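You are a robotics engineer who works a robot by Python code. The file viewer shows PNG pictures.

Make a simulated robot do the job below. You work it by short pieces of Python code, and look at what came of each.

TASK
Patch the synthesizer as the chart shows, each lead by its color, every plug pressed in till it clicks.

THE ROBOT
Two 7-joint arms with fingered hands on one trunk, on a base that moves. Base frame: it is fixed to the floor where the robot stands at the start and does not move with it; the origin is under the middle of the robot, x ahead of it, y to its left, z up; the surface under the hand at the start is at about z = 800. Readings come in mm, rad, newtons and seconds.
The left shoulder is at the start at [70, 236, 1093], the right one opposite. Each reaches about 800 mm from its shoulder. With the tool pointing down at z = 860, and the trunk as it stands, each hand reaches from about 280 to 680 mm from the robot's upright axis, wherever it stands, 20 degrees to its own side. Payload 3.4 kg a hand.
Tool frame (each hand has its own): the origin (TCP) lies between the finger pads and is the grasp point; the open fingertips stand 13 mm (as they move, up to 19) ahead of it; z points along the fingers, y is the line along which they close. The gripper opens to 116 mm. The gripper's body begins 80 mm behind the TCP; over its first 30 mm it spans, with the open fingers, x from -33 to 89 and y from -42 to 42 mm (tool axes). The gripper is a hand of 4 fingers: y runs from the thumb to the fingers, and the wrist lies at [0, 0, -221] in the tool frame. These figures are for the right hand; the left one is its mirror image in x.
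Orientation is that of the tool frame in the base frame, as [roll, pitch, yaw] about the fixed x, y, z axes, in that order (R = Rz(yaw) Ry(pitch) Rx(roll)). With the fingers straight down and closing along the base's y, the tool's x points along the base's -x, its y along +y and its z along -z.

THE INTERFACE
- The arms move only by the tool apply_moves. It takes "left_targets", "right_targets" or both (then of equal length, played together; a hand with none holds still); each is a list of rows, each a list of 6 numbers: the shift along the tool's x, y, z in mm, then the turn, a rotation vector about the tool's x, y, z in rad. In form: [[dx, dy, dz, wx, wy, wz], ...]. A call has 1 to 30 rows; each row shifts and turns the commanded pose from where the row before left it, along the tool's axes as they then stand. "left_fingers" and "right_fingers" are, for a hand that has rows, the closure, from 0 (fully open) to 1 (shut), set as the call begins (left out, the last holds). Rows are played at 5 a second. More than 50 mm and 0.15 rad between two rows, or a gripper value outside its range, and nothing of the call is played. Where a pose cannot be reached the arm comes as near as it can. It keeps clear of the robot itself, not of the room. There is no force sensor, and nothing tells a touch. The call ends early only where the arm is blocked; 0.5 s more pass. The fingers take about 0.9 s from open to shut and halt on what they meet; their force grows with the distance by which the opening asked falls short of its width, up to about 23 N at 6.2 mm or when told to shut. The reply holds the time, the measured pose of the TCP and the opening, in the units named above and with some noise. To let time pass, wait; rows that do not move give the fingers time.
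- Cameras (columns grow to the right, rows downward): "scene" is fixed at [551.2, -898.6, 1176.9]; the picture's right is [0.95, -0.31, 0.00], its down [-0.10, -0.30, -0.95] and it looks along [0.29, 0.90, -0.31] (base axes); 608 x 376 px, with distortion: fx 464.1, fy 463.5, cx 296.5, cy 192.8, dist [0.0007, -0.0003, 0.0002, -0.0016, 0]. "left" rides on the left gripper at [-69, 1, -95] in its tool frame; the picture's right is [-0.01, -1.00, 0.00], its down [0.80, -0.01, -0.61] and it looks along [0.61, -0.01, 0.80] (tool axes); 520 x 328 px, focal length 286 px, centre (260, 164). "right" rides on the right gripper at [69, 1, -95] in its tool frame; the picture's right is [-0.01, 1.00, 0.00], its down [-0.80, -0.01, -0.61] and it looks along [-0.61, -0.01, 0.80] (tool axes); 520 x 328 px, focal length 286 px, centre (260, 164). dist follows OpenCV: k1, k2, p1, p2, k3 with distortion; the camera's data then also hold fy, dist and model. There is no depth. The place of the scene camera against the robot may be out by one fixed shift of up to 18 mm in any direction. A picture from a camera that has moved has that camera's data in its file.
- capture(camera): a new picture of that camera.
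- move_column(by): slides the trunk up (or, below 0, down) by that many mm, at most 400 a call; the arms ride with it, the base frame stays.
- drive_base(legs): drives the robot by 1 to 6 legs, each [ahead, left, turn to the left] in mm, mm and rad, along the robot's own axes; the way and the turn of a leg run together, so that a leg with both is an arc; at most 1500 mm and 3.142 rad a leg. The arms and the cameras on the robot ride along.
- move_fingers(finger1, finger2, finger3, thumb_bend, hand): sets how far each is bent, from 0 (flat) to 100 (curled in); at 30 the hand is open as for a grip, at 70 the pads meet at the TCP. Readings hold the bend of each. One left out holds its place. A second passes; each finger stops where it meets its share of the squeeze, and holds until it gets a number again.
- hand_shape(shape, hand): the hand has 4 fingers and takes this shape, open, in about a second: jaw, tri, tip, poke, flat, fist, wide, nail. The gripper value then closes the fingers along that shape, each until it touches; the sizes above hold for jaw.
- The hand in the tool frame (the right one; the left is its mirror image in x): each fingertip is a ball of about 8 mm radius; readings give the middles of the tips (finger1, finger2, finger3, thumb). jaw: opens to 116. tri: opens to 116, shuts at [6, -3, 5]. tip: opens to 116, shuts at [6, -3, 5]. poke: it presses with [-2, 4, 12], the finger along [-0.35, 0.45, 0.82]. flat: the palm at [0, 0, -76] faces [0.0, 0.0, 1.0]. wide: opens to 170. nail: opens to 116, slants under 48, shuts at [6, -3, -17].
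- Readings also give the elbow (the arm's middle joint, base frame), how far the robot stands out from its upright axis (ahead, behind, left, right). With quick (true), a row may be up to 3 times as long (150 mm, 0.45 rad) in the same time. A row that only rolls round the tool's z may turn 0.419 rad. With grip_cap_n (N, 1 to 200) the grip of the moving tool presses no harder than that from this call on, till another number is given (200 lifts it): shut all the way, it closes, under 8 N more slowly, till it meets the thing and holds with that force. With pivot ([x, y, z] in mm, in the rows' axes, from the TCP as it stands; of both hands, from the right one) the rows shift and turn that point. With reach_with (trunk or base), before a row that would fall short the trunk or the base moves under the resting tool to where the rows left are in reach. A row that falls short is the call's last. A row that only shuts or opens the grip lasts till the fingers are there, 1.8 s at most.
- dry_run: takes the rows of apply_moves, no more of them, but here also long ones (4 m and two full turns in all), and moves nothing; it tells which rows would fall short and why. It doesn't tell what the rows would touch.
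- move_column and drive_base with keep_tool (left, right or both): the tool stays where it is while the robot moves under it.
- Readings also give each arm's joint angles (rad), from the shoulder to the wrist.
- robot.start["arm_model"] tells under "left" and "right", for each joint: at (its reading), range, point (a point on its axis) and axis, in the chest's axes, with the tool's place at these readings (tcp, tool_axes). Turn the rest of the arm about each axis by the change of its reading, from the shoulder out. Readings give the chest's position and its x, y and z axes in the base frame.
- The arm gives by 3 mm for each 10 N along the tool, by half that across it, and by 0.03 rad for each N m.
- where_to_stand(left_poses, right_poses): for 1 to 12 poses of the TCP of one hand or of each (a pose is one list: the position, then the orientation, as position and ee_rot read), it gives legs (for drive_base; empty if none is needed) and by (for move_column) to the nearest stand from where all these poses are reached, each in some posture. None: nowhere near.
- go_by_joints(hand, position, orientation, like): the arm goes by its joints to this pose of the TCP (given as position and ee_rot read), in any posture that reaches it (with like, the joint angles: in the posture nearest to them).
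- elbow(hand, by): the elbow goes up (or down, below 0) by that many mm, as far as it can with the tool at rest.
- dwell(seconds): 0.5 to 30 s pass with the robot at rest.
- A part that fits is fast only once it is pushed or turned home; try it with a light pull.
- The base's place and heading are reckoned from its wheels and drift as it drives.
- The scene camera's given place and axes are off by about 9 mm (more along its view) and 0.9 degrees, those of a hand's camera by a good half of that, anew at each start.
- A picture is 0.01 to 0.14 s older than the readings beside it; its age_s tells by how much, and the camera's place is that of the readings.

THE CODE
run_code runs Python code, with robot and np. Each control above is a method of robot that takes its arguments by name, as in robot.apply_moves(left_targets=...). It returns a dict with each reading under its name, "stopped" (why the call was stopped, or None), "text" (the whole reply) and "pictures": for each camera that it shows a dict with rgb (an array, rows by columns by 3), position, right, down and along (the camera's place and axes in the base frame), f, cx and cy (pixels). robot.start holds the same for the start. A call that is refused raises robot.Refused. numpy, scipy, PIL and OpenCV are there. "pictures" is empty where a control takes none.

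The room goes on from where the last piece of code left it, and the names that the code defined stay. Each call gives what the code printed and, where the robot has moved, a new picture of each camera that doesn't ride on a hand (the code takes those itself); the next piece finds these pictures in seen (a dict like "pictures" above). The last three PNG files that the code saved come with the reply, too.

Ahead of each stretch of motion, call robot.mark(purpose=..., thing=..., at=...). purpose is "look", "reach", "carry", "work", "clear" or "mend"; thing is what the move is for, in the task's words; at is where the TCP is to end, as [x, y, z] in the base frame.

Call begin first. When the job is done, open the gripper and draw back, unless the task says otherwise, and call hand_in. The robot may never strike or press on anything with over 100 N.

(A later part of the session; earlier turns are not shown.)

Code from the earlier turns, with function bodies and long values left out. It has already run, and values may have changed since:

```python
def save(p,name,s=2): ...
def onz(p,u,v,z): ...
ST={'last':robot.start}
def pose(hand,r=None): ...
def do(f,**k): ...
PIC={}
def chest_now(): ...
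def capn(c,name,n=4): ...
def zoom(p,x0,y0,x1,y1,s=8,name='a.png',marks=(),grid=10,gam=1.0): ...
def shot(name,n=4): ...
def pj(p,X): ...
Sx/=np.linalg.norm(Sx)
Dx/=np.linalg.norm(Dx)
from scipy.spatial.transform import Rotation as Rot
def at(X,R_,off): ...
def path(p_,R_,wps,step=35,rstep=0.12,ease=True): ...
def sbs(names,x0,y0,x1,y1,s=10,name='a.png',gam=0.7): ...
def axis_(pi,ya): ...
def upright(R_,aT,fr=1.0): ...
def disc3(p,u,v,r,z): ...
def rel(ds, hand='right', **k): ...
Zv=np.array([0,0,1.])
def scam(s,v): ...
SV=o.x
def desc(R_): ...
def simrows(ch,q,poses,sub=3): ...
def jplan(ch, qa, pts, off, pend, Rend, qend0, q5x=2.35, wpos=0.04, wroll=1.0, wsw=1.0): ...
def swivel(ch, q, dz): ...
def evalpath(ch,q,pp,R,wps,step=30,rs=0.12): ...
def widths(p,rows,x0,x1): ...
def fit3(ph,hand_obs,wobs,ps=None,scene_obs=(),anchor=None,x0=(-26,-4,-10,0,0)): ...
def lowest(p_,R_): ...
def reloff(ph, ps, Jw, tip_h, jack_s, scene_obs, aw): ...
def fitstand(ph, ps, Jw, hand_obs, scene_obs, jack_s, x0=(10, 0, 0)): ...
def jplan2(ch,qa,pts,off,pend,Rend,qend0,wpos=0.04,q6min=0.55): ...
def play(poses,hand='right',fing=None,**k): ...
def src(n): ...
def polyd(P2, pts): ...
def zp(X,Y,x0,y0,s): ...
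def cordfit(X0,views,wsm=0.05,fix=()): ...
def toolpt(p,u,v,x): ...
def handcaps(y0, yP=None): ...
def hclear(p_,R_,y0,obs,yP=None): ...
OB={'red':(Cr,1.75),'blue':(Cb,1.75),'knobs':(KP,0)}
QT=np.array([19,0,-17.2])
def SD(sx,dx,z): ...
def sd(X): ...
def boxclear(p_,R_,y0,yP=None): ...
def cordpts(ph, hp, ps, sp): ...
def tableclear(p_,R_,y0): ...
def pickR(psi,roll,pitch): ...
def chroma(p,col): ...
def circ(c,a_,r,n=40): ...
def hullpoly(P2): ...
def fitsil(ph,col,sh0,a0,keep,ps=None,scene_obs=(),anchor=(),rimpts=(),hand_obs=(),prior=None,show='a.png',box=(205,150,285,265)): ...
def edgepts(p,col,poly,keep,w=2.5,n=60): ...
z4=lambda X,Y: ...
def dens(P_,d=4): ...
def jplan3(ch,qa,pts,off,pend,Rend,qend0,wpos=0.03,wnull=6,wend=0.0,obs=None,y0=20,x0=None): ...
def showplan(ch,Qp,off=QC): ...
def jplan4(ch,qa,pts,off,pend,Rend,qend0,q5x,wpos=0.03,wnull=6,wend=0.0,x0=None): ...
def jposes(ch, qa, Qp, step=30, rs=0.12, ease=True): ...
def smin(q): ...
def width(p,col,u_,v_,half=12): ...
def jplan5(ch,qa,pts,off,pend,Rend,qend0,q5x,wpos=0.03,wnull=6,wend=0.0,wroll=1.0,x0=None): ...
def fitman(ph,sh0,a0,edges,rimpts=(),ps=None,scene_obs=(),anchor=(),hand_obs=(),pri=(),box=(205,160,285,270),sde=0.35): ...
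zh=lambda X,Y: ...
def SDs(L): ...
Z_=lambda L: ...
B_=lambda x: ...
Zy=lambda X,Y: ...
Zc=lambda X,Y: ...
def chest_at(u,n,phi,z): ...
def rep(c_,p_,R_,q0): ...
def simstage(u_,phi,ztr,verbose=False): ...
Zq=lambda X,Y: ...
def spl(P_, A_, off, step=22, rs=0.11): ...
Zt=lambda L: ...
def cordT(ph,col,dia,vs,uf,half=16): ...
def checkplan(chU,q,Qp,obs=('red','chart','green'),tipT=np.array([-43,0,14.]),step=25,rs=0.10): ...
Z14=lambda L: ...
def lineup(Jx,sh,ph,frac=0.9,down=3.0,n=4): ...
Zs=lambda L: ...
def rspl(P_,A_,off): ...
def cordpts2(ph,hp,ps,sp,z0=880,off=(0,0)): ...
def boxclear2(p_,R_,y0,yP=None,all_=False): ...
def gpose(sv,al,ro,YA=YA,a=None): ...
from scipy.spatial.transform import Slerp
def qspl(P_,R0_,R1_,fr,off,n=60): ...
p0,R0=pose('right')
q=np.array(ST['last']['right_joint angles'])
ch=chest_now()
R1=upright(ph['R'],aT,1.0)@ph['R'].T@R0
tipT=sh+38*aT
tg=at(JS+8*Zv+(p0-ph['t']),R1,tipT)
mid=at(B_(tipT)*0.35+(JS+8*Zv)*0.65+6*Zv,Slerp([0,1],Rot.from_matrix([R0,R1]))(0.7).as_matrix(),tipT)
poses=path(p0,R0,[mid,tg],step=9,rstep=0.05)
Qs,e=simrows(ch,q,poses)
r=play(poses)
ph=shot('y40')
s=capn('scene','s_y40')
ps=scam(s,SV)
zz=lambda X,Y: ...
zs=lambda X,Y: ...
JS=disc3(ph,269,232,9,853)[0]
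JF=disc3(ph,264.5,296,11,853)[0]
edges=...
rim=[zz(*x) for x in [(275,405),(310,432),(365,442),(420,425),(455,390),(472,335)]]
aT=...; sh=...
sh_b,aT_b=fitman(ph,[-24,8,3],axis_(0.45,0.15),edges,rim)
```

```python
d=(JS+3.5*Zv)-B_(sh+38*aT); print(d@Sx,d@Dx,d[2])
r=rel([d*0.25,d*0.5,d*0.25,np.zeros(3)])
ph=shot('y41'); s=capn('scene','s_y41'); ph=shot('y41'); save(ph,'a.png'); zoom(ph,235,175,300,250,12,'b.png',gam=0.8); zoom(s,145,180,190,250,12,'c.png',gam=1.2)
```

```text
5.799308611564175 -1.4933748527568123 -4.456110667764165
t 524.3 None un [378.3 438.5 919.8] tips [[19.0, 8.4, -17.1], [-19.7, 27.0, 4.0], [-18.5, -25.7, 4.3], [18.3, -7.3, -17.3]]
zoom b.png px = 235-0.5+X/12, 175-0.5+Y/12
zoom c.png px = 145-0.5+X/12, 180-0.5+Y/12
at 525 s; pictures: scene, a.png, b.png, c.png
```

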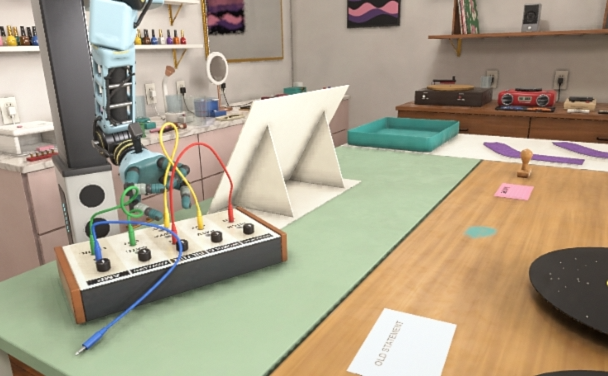

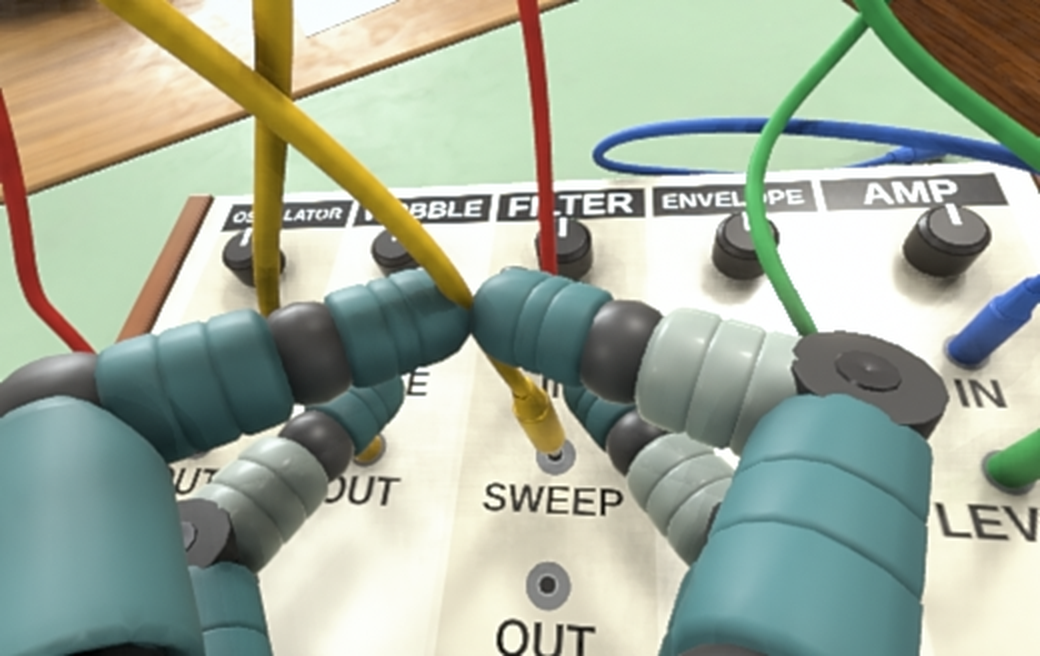

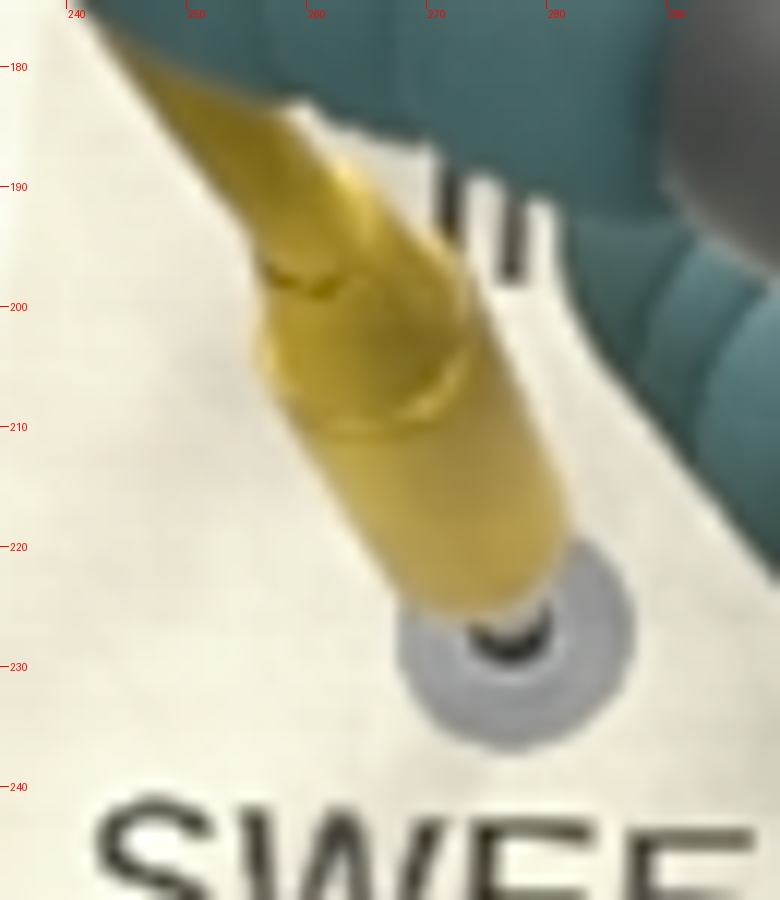

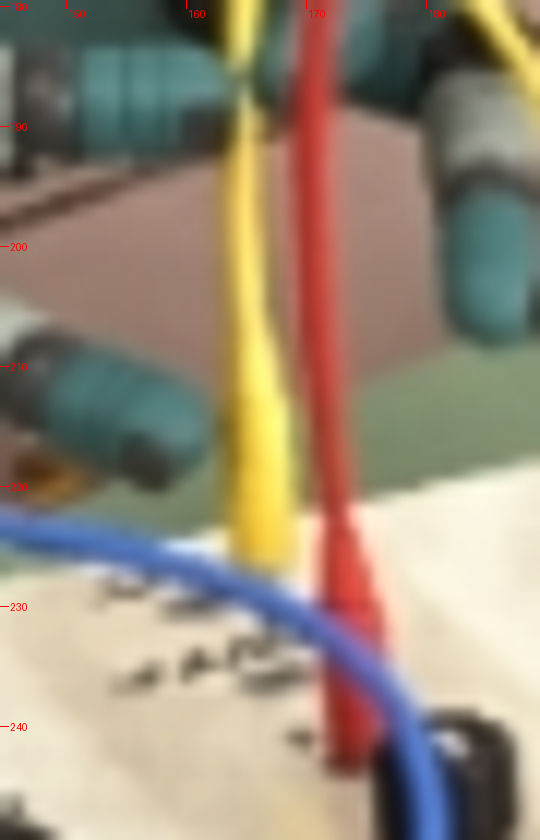

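```python
ps=scam(s,SV)
edges=[zz(*x) for x in [(257,350),(275,410),(313,470),(353,535),(388,585),(425,613),(470,622),(520,603),(556,563),(572,512),(550,455),(522,392),(488,308),(463,255)]]
rim=[zz(*x) for x in [(278,405),(312,430),(367,440),(422,424),(457,389),(474,335)]]
JF=disc3(ph,273.5,292.5,11,853)[0]; JS=onz(ph,*zz(516,631),853); print(sd(JF),sd(JS))
sh,aT=fitman(ph,sh,aT,edges,rim,ps,[(0,np.array(zs(254,412)),0.5),(24,np.array(zs(264,577)),0.5)],[(JS,np.array([167.3,236.1]),0.3),(JF,np.array([160.9,230.1]),0.4)])
tp=B_(sh+38*aT); d=JS-tp; print(d@Sx,d@Dx,d[2])
if np.hypot(d@Sx,d@Dx)<1.6:
    robot.mark(purpose='work',thing='yellow plug into FILTER SWEEP',at=[float(x) for x in ph['t']+d-6*Zv])
    dh=d*np.array([1,1,0]); dz=d[2]-6
    r=rel([dh*0.8+Zv*dz*0.15,dh*0.2+Zv*dz*0.25,Zv*dz*0.3,Zv*dz*0.3])
    s=capn('scene','s_y42'); ph=shot('y42'); save(ph,'a.png'); zoom(ph,235,175,300,250,12,'b.png',gam=0.8); zoom(s,145,180,190,250,12,'c.png',gam=1.2)
```

```text
[-168.1 -147.9  853. ] [-167.8 -111.4  853. ]
res [ 0.6 -1.  -0.7 -0.6  0.1  0.1 -0.3  0.3  0.4 -0.9 -0.1  0.  -0.5 -1.2 -0.1 -0.1 -0.2 -0.3  0.2  1.   0.3  0.1  0.1 -0.8 -0.1  1.  -0.1 -0.8]
sh [-24.2  11.6   4.9] pitch 22.1+-0.5 yaw 12.1 off [ 2.8 -0.5] tip [-58.7  19.6  18.8] z at P 2.7 at Q -12.6 world axis (Sx,Dx) [-3.6  0.6]
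0.24224102251181426 0.014207151647975117 -2.9359039479969624
t 525.8 None un [378.8 439.2 910. ] tips [[19.0, 8.4, -17.1], [-19.7, 27.0, 4.0], [-18.5, -25.7, 4.3], [18.3, -7.3, -17.3]]
zoom b.png px = 235-0.5+X/12, 175-0.5+Y/12
zoom c.png px = 145-0.5+X/12, 180-0.5+Y/12
at 526 s; pictures: scene, a.png, b.png, c.png
```

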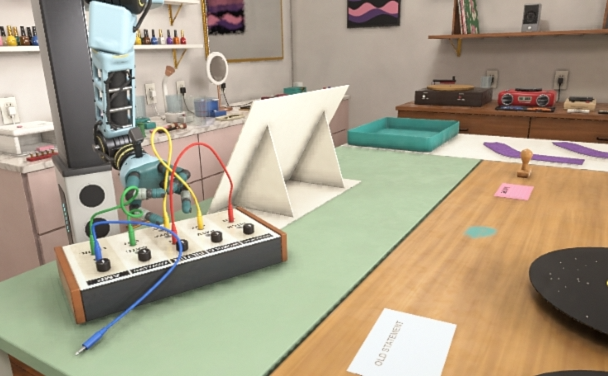

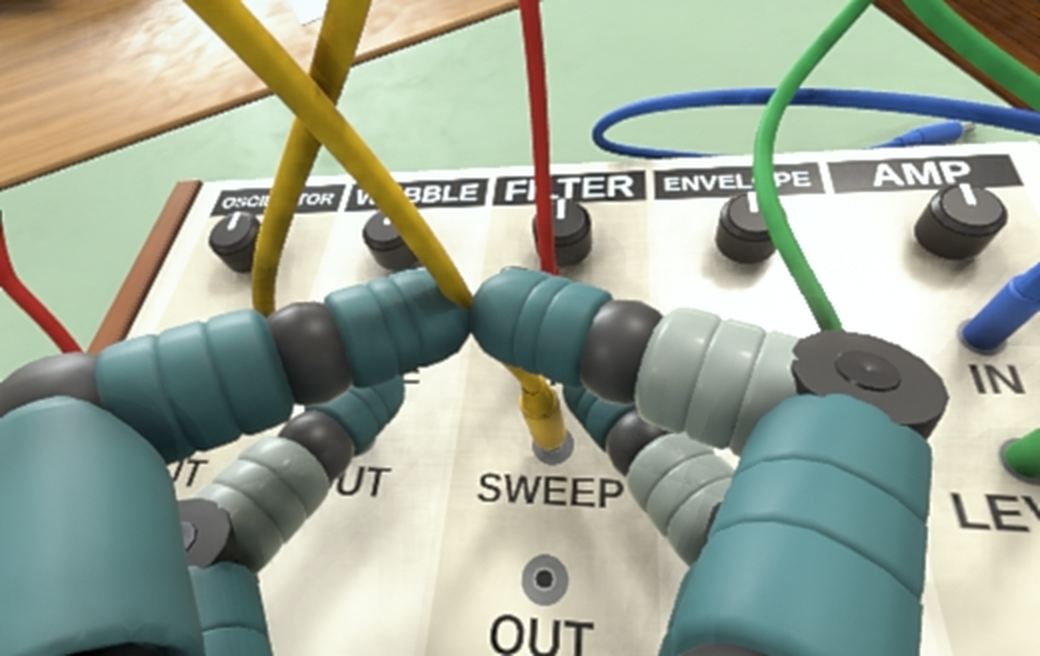

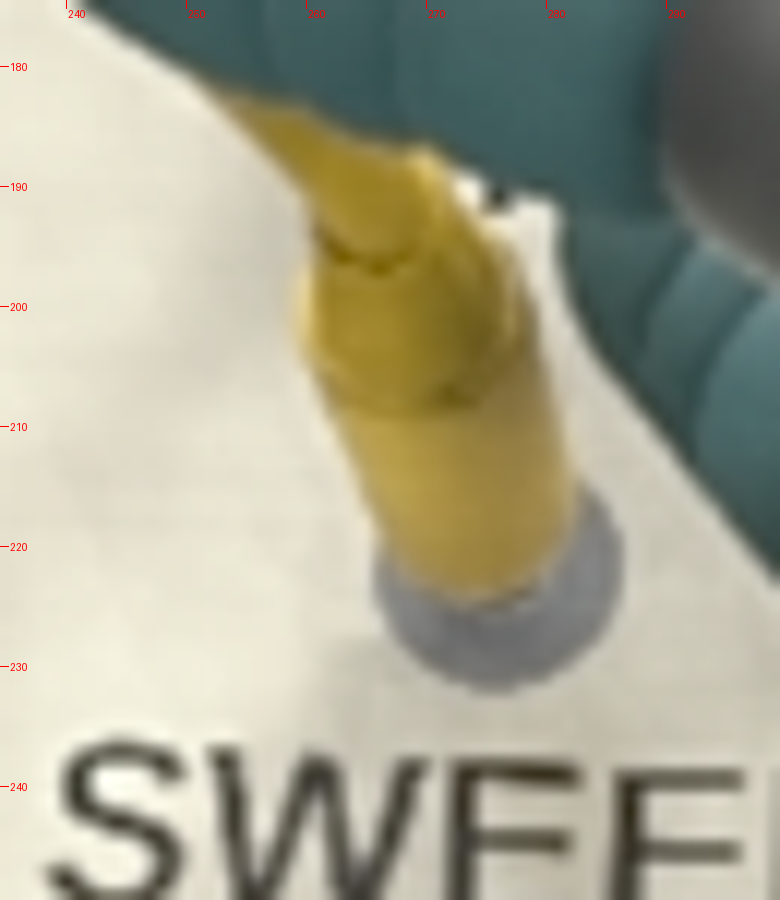

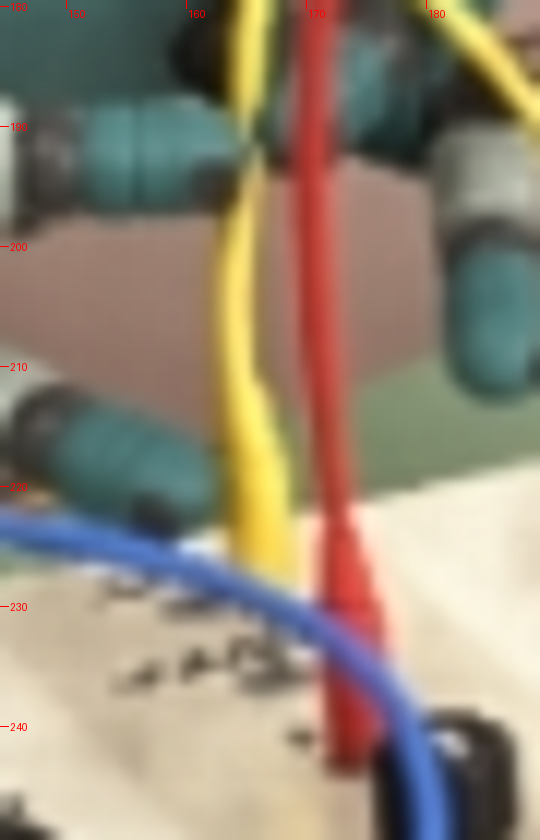

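```python
ps=scam(s,SV)
edges=[zz(*x) for x in [(298,310),(310,375),(335,435),(360,495),(385,550),(420,588),(470,603),(520,592),(558,552),(577,495),(563,420),(548,355),(530,290)]]
rim=[zz(*x) for x in [(330,385),(370,415),(425,420),(480,400),(512,355)]]
JF=disc3(ph,272,289.5,11,853)[0]; JS=onz(ph,*zz(499,572),853); print(sd(JF),sd(JS))
sh,aT=fitman(ph,sh,aT,edges,rim,ps,[(0,np.array(zs(254,465)),0.7)],[(JS,np.array([167.3,236.1]),0.3),(JF,np.array([160.9,230.1]),0.4)])
print('tip',sd(B_(sh+38*aT)),'sh',sd(B_(sh)))
L=lineup(JS,sh,ph,0.9,0.0,5); print(desc(L[-1][1]))
q=np.array(ST['last']['right_joint angles']); Qs,e=simrows(chest_now(),q,L); print(e,Qs[-1].round(2),hclear(*L[-1],10,{k:OB[k] for k in ('red','green','knobs')},24),boxclear2(*L[-1],10,24,True))
```

```text
[-166.8 -147.4  853. ] [-166.5 -111.2  853. ]
res [ 0.4 -0.6 -0.4 -0.2  0.2 -0.1 -0.3 -0.3  0.8 -0.1 -0.6 -0.7 -0.1  0.5 -0.1 -0.1 -0.3  0.7 -0.6 -0.1  0.2  0.7  0.1 -0.8]
sh [-22.5  13.4   4.2] pitch 22.8+-0.5 yaw 8.4 off [ 2.1 -0.5] tip [-57.1  18.9  18.8] z at P 2.8 at Q -13.2 world axis (Sx,Dx) [0.2 1. ]
tip [-166.2 -110.7  848.3] sh [-166.3 -111.4  886.3]
gap 9.3 axis [-0.01  0.   -1.  ]
L at P -5.0 off [ 1.2 12.2 -2. ]
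angle 16.5
[-22.62  23.19  -6.81]
0.00015214769892829913 [-0.83  0.86 -0.82  1.57  2.61  1.66  1.38] {'red': (np.float64(23.2), 'Q-n'), 'green': (np.float64(24.8), 'P+m'), 'knobs': (np.float64(79.1), 'P+n')} [(34.9, 'P-d'), (36.3, 'P-p'), (36.5, 'P-m')]
at 526 s; pictures: none, as the robot has not moved
```

```python
L=lineup(JS,sh,ph,0.92,2.0,6)
r=play(L,grip_cap_n=20)
s=capn('scene','s_y43'); ph=shot('y43'); save(ph,'a.png'); zoom(ph,205,165,270,240,12,'b.png',gam=0.8); zoom(s,145,180,190,250,12,'c.png',gam=1.2); print(r['right_fingertips'])
```

```text
gap 9.3 axis [-0.01  0.   -1.  ]
L at P -5.0 off [ 1.2 12.2 -2. ]
angle 16.5
t 527.5 None [372.6 437.  909.3] [372.9 436.4 907.7] [-0.815, 0.86, -0.831, 1.562, 2.618, 1.656, 1.382]
zoom b.png px = 205-0.5+X/12, 165-0.5+Y/12
zoom c.png px = 145-0.5+X/12, 180-0.5+Y/12
[[19.0, 8.4, -17.1], [-19.7, 27.0, 4.0], [-18.5, -25.7, 4.3], [18.3, -7.3, -17.3]]
at 527 s; pictures: scene, a.png, b.png, c.png
```

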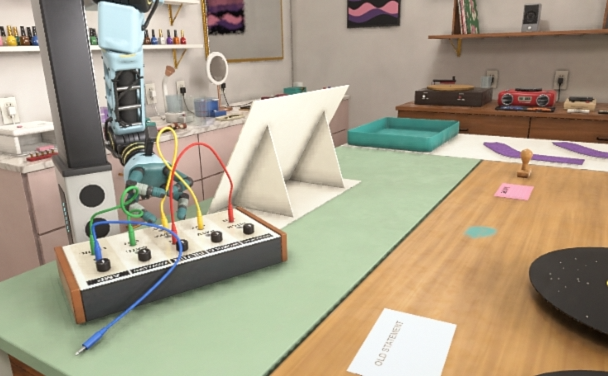

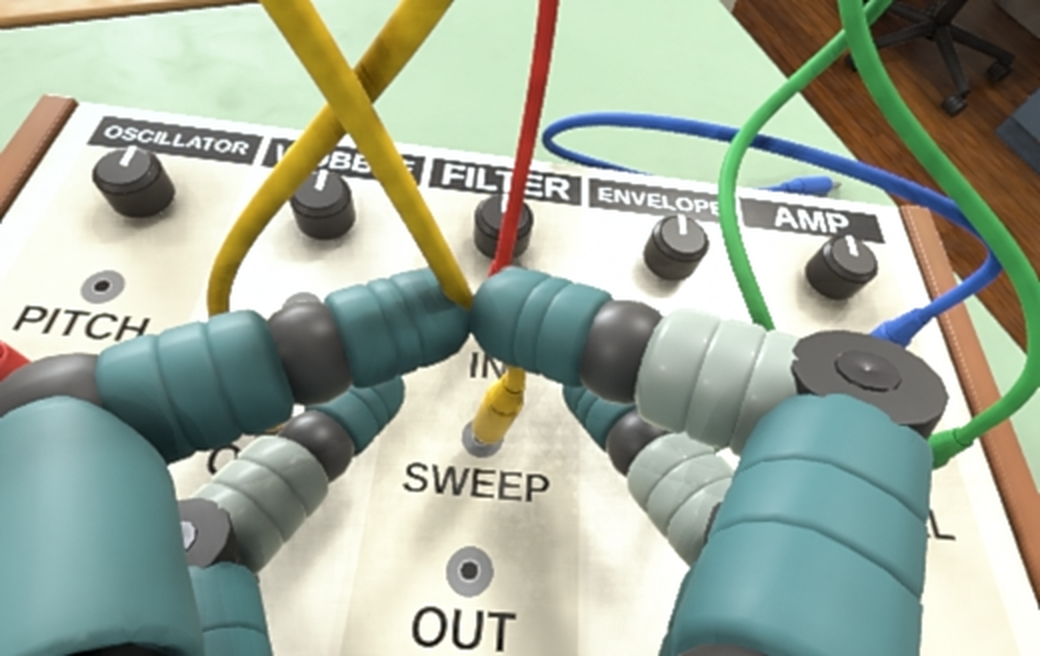

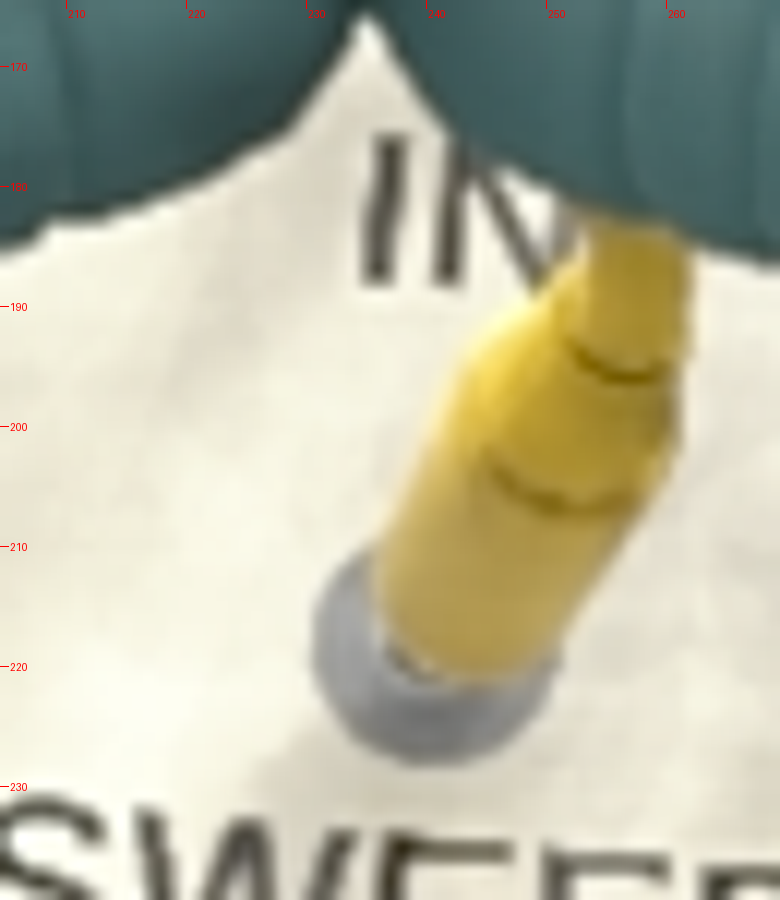

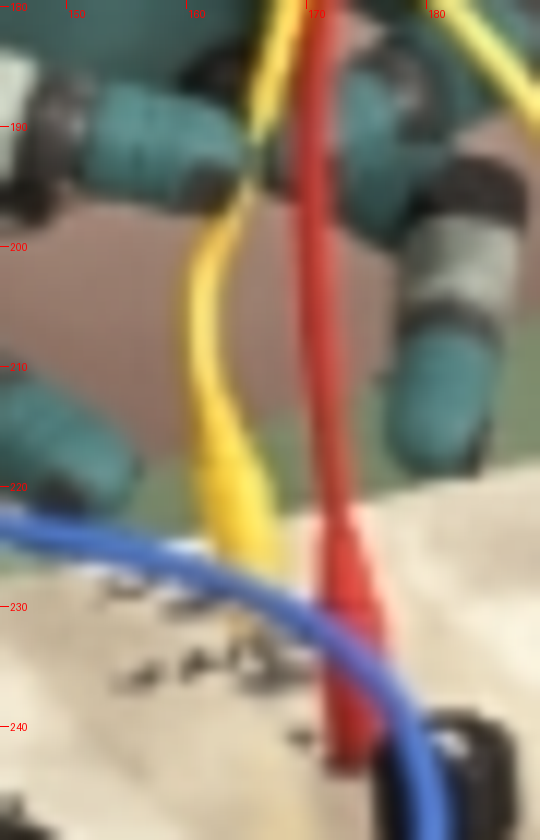

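```python
ps=scam(s,SV); zz=lambda X,Y:zp(X,Y,205,165,12)
edges=[zz(*x) for x in [(455,372),(430,420),(405,490),(378,555),(378,615),(420,668),(485,686),(540,662),(575,605),(612,555),(650,500),(676,450)]]
rim=[zz(*x) for x in [(487,462),(515,492),(570,513),(630,504)]]
JF=disc3(ph,234.5,285,11,853)[0]; JS=onz(ph,*zz(436,645),853); print(sd(JF),sd(JS))
sh,aT=fitman(ph,[-22,7,4],axis_(0.4,-0.15),edges,rim,ps,[(0,np.array(zs(232,468)),0.6),(24,np.array(zs(256,630)),0.7)],[(JS,np.array([167.3,236.1]),0.3),(JF,np.array([160.9,230.1]),0.4)])
print('tip',sd(B_(sh+38*aT)),'sh',sd(B_(sh)),'Q',sd(B_(QT)))
for L_ in (-12,-6,0,6): print(L_,(sh+L_*aT).round(1))
```

```text
[-167.8 -147.3  853. ] [-167.6 -110.7  853. ]
res [-0.2 -1.   0.3  0.5  0.1  0.1 -0.4 -0.1  1.1 -0.  -0.7  0.   0.8  0.2 -0.3 -0.6 -1.2  0.6  0.4 -0.7  0.3  0.8  0.2 -1. ]
sh [-22.8   5.3   6.3] pitch 24.0+-0.5 yaw -12.5 off [ 2.7 -0.7] tip [-56.7  -3.   21.4] z at P 4.6 at Q -12.3 world axis (Sx,Dx) [ 5.9 -0. ]
tip [-167.3 -110.7  848.3] sh [-171.2 -110.7  886.1] Q [-161.  -116.4  932.9]
-12 [-12.1   7.8   1.5]
-6 [-17.5   6.5   3.9]
0 [-22.8   5.3   6.3]
6 [-28.2   4.    8.7]
at 527 s; pictures: none, as the robot has not moved
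```

```python
r=do(robot.move_fingers,finger2=76,finger3=76,hand='right'); print(r['right_fingertips'],r['right_bend'])
s=capn('scene','s_y44'); ph=shot('y44'); save(ph,'a.png'); zoom(ph,205,165,270,240,12,'b.png',gam=0.8); zoom(s,145,180,190,250,12,'c.png',gam=1.2)
```

```text
[[19.0, 8.4, -17.1], [-19.3, 10.7, 2.3], [-19.1, -9.3, 1.9], [18.3, -7.3, -17.3]] [75.0, 69.0, 70.0, 54.0]
zoom b.png px = 205-0.5+X/12, 165-0.5+Y/12
zoom c.png px = 145-0.5+X/12, 180-0.5+Y/12
at 529 s; pictures: scene, a.png, b.png, c.png
```

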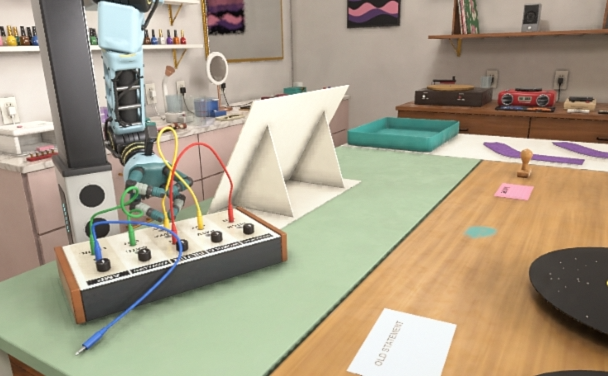

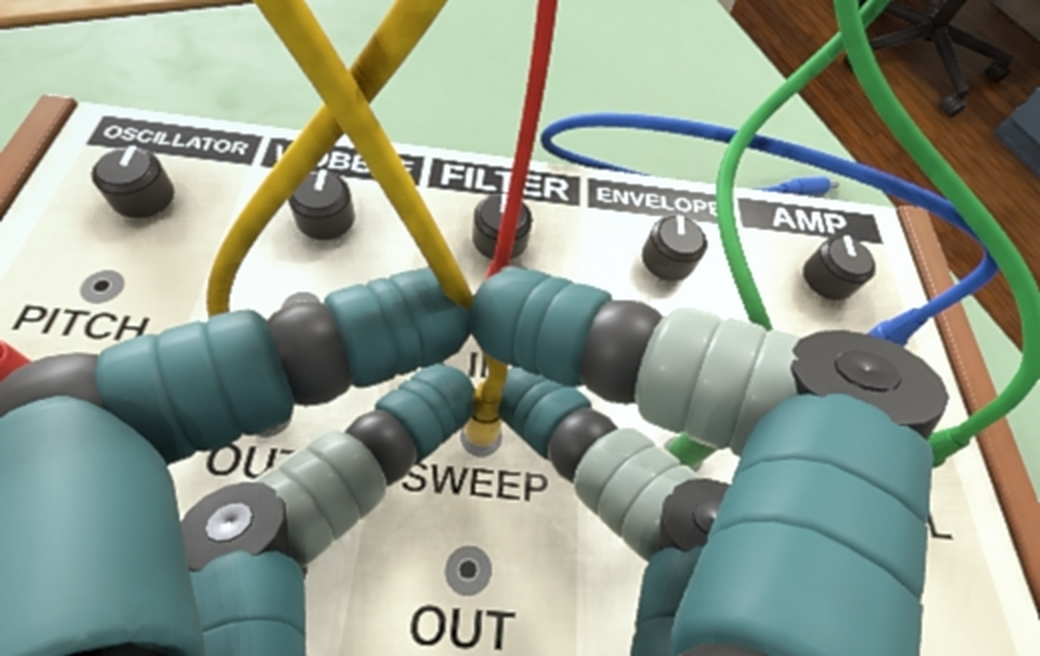

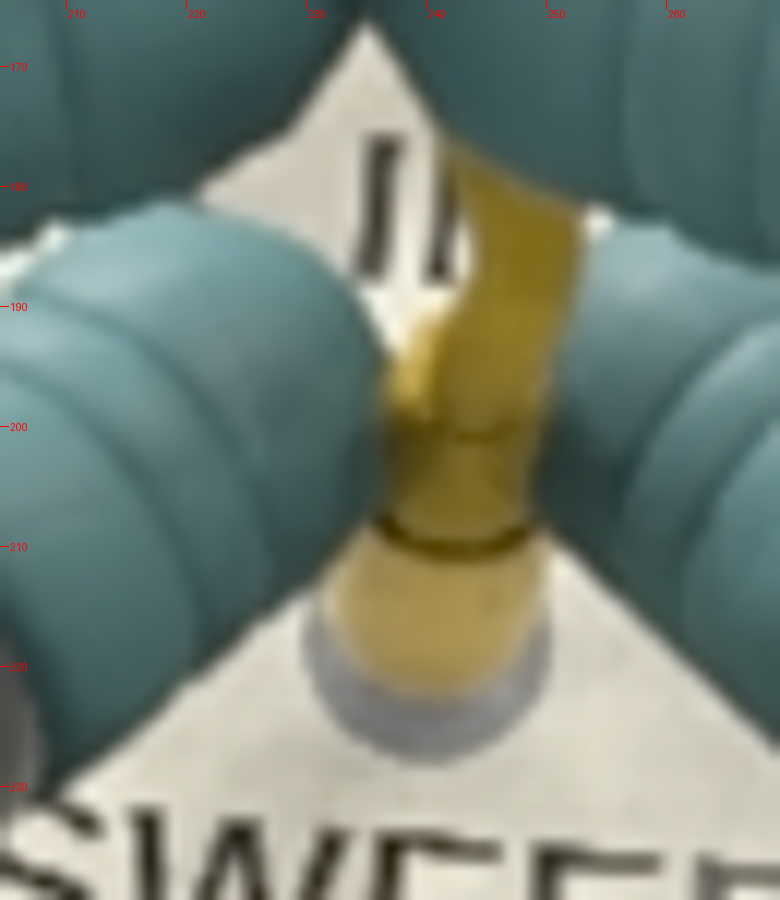

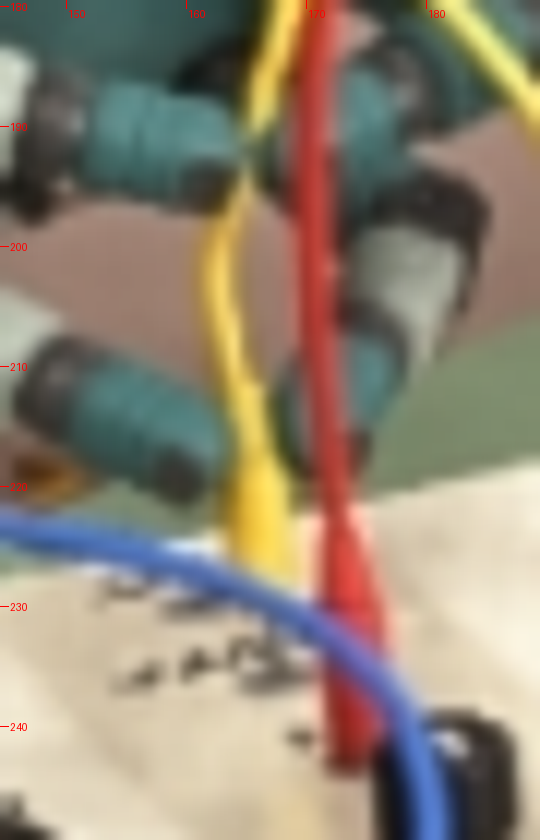

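```python
JS=onz(ph,*zz(428,642),853); Pw=B_(np.array([-19.2,0.7,2.3])); print(sd(JS),sd(Pw))
dh=(JS-Pw)*np.array([1,1,0])*0.6
robot.mark(purpose='work',thing='yellow plug into FILTER SWEEP',at=[float(x) for x in ph['t']-12*Zv])
r=rel([dh*0.5-2*Zv,dh*0.5-3.5*Zv,-3.5*Zv,-3*Zv,np.zeros(3)])
s=capn('scene','s_y45'); ph=shot('y45'); save(ph,'a.png'); zoom(ph,205,165,270,240,12,'b.png',gam=0.8); zoom(s,145,180,190,250,12,'c.png',gam=1.2)
```

```text
[-167.4 -110.7  853. ] [-166.5 -113.6  890.9]
t 530.0 None un [372.  438.4 899.6] tips [[19.0, 8.4, -17.1], [-19.3, 10.7, 2.3], [-19.1, -9.3, 1.9], [18.3, -7.3, -17.3]]
zoom b.png px = 205-0.5+X/12, 165-0.5+Y/12
zoom c.png px = 145-0.5+X/12, 180-0.5+Y/12
at 530 s; pictures: scene, a.png, b.png, c.png
```

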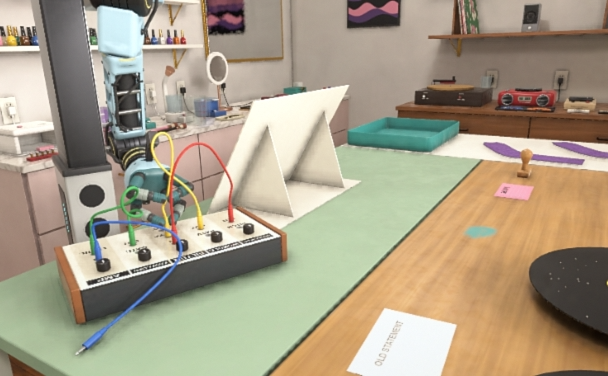

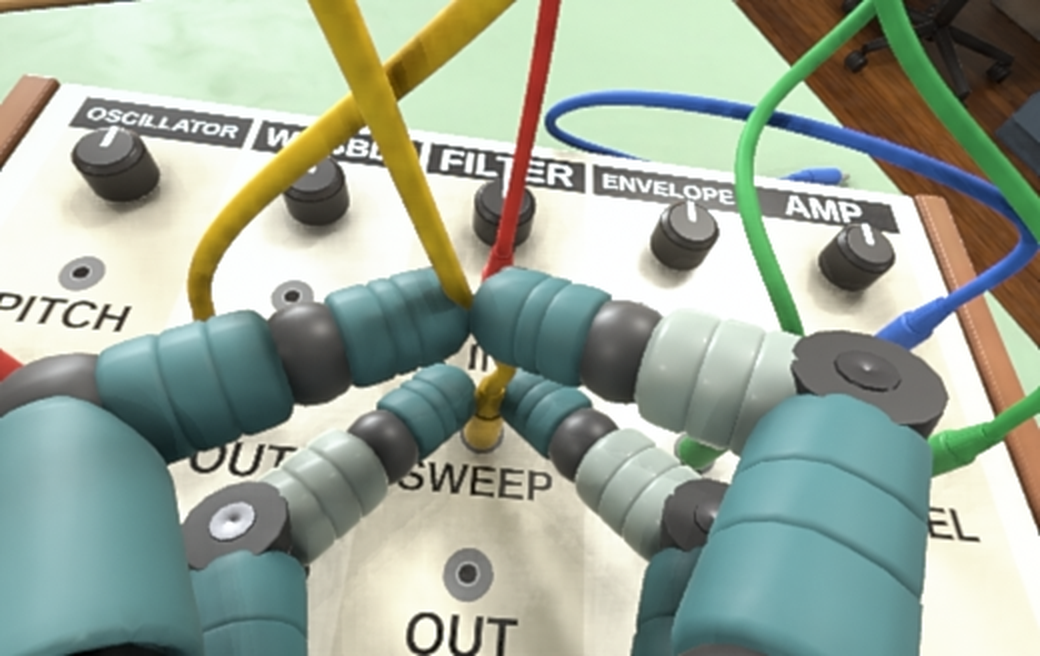

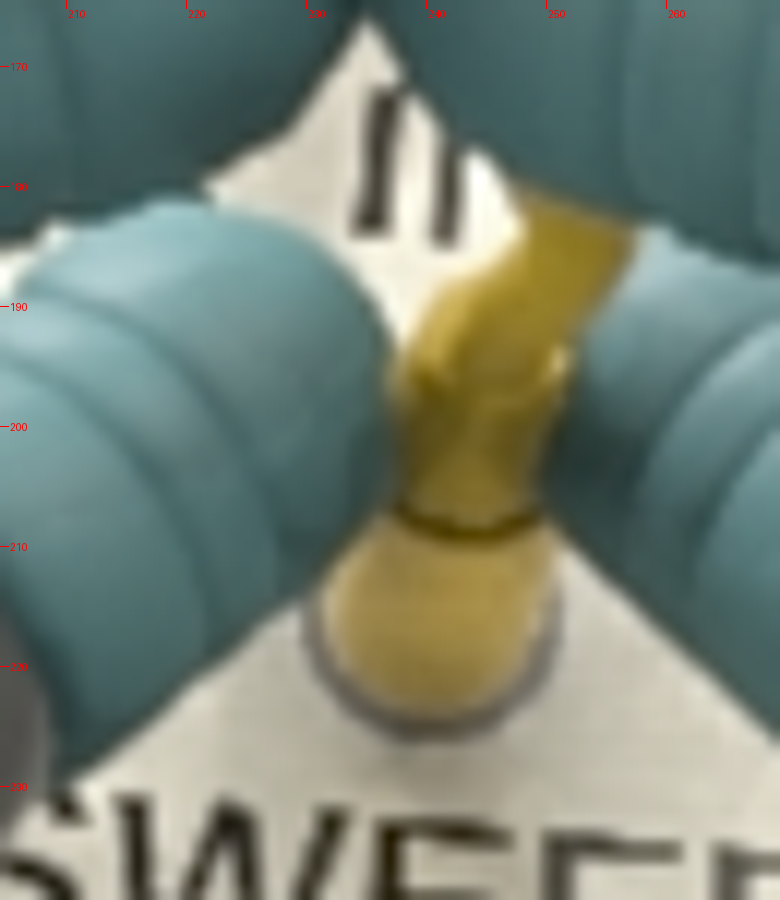

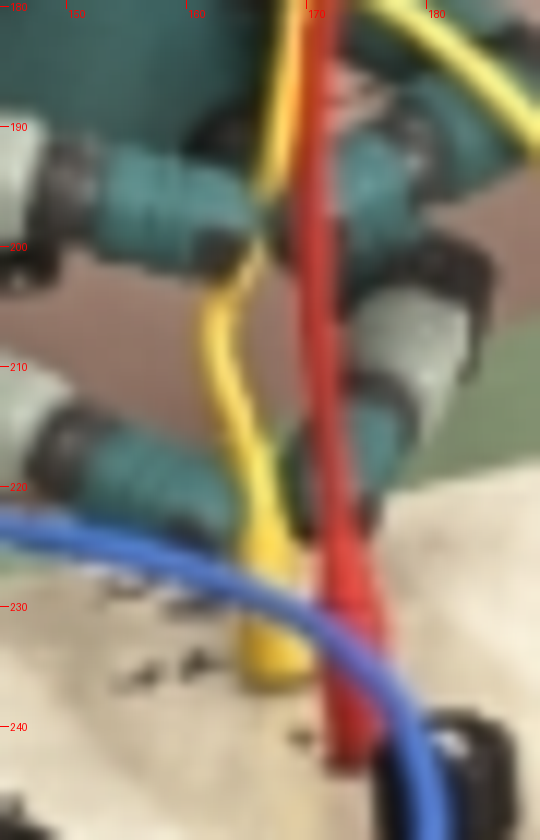

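```python
r=rel([-1.5*Zv,-1.5*Zv,np.zeros(3)]); pa=shot('y46'); sa=capn('scene','s_y46')
r=rel([2*Zv,2.5*Zv,2*Zv,np.zeros(3)]); pb=shot('y47'); sb=capn('scene','s_y47')
sbs(['y45','y46','y47'],218,185,262,235,9,'a.png'); sbs(['s_y45','s_y46','s_y47'],155,205,185,245,12,'b.png',gam=1.2)
```

```text
t 530.8 None un [372.  437.3 897. ] tips [[19.0, 8.4, -17.1], [-19.3, 10.7, 2.3], [-19.1, -9.3, 1.9], [18.3, -7.3, -17.3]]
t 531.7 None un [371.4 438.5 899.8] tips [[19.0, 8.4, -17.1], [-19.3, 10.7, 2.3], [-19.1, -9.3, 1.9], [18.3, -7.3, -17.3]]
at 532 s; pictures: scene, a.png, b.png
```

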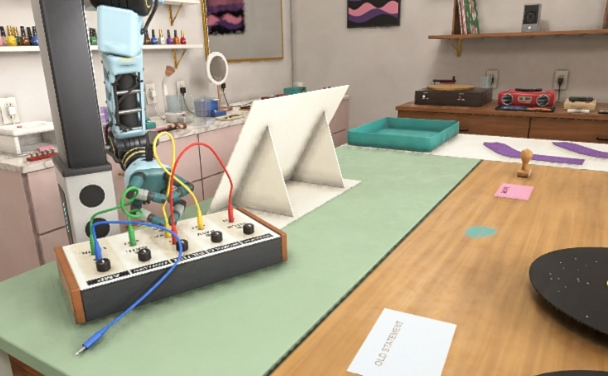

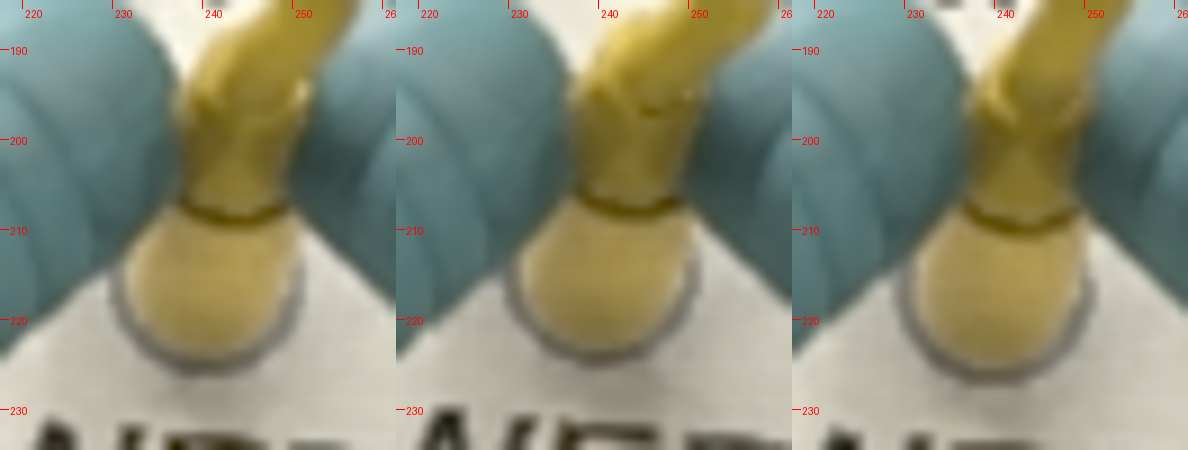

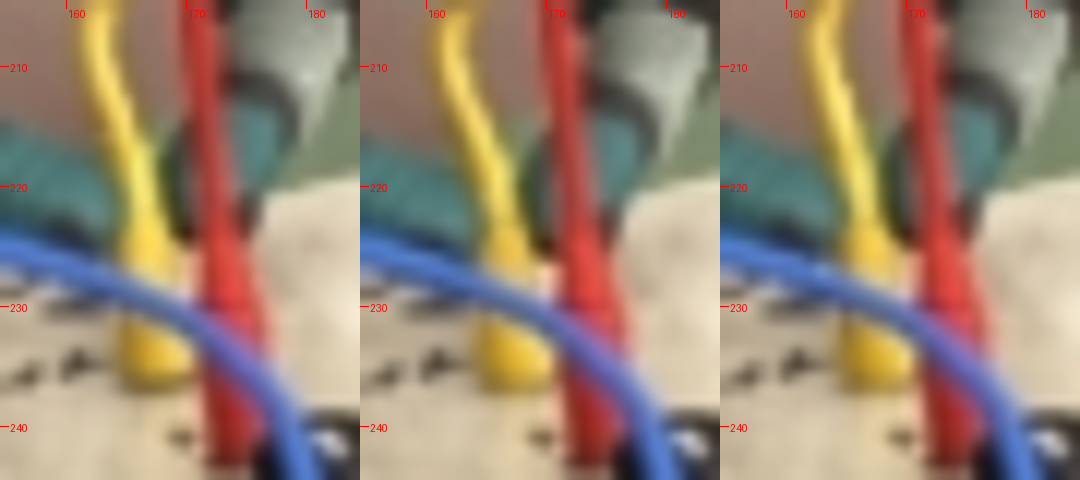

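```python
p0,R0=pose('right')
back=-R0[:,2]; backh=back*np.array([1,1,0]); backh/=np.linalg.norm(backh)
tg=p0+backh*105+35*Zv
robot.mark(purpose='clear',thing='yellow lead',at=[float(x) for x in tg])
poses=[(p0,R0),(p0,R0)]+path(p0,R0,[(p0+backh*40+10*Zv,R0),(tg,R0)],step=20)
q=np.array(ST['last']['right_joint angles']); Qs,e=simrows(chest_now(),q,poses); print(e,Qs[-1].round(2),hclear(*poses[-1],26,{k:OB[k] for k in ('chart','green')}))
r=play(poses,fing=0.7)
s=capn('scene','s_y48'); ph=shot('y48'); save(ph,'a.png'); zoom(s,50,110,260,370,4,'b.png')
```

```text
0.00019296615177394883 [-0.81  0.71 -0.92  1.71  2.5   1.92  1.3 ] {'chart': (np.float64(103.1), 'P-p'), 'green': (np.float64(115.4), 'Q+n')}
t 534.5 None [412.6 341.2 934.5] [412.5 341.9 934.8] [-0.867, 0.677, -0.846, 1.717, 2.44, 1.897, 1.262]
zoom b.png px = 50-0.5+X/4, 110-0.5+Y/4
at 535 s; pictures: scene, a.png, b.png
```

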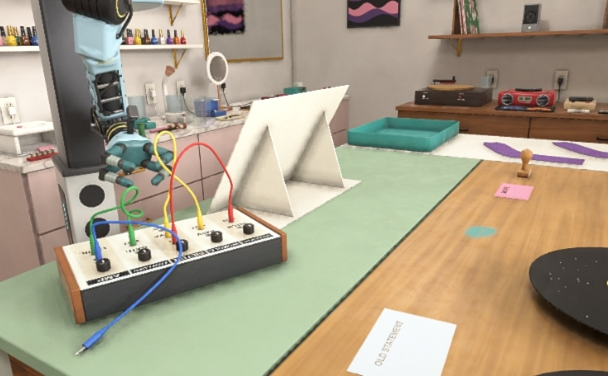

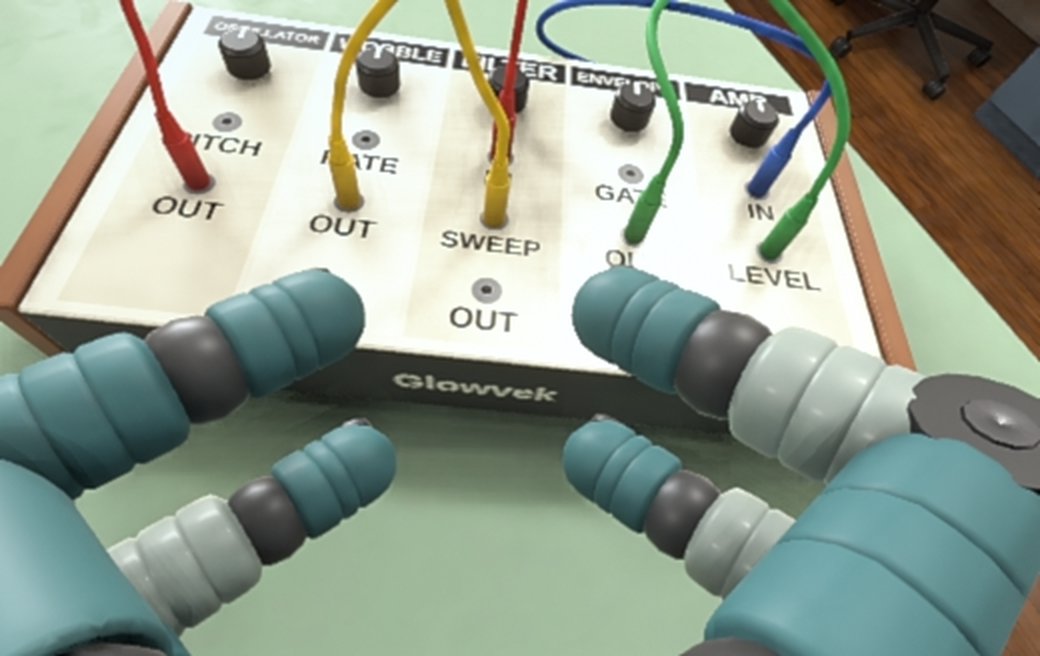

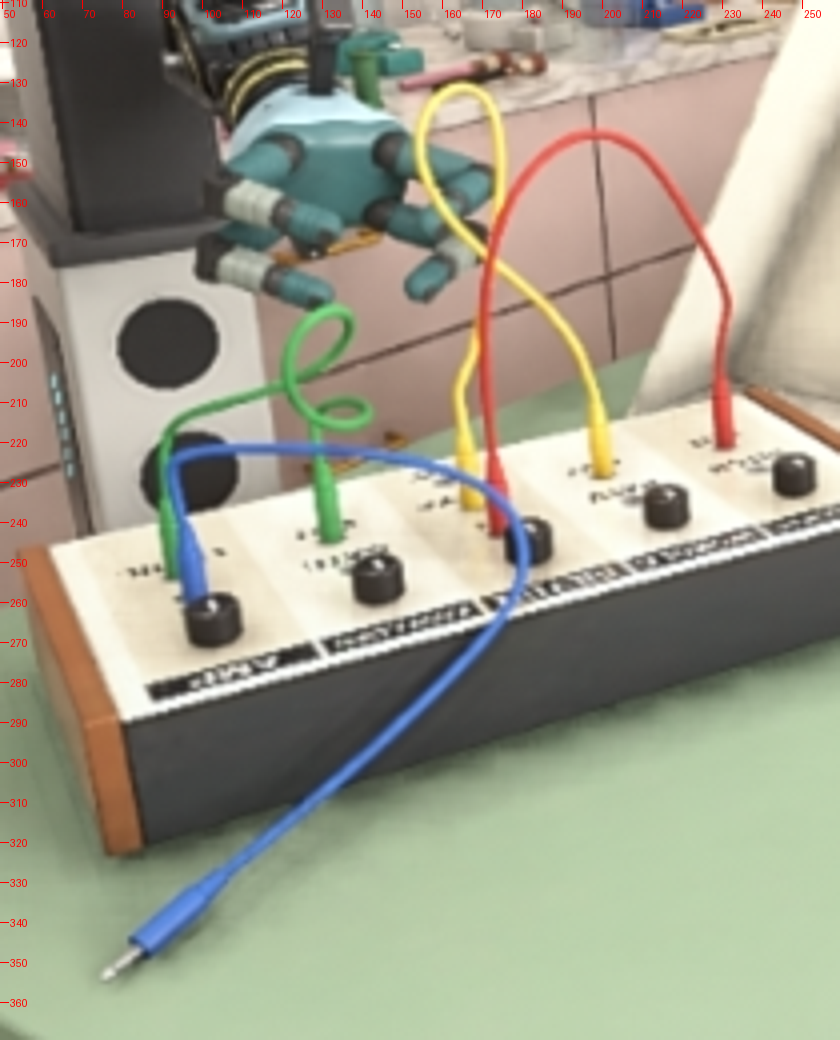

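```python
zoom(s,65,300,135,365,13,'a.png',gam=0.9); zoom(PIC['y31'],400,70,520,230,6,'b.png'); zoom(PIC['y38'],260,0,480,200,4,'c.png')
```

```text
zoom a.png px = 65-0.5+X/13, 300-0.5+Y/13
zoom b.png px = 400-0.5+X/6, 70-0.5+Y/6
zoom c.png px = 260-0.5+X/4, 0-0.5+Y/4
at 535 s; pictures: a.png, b.png, c.png
```

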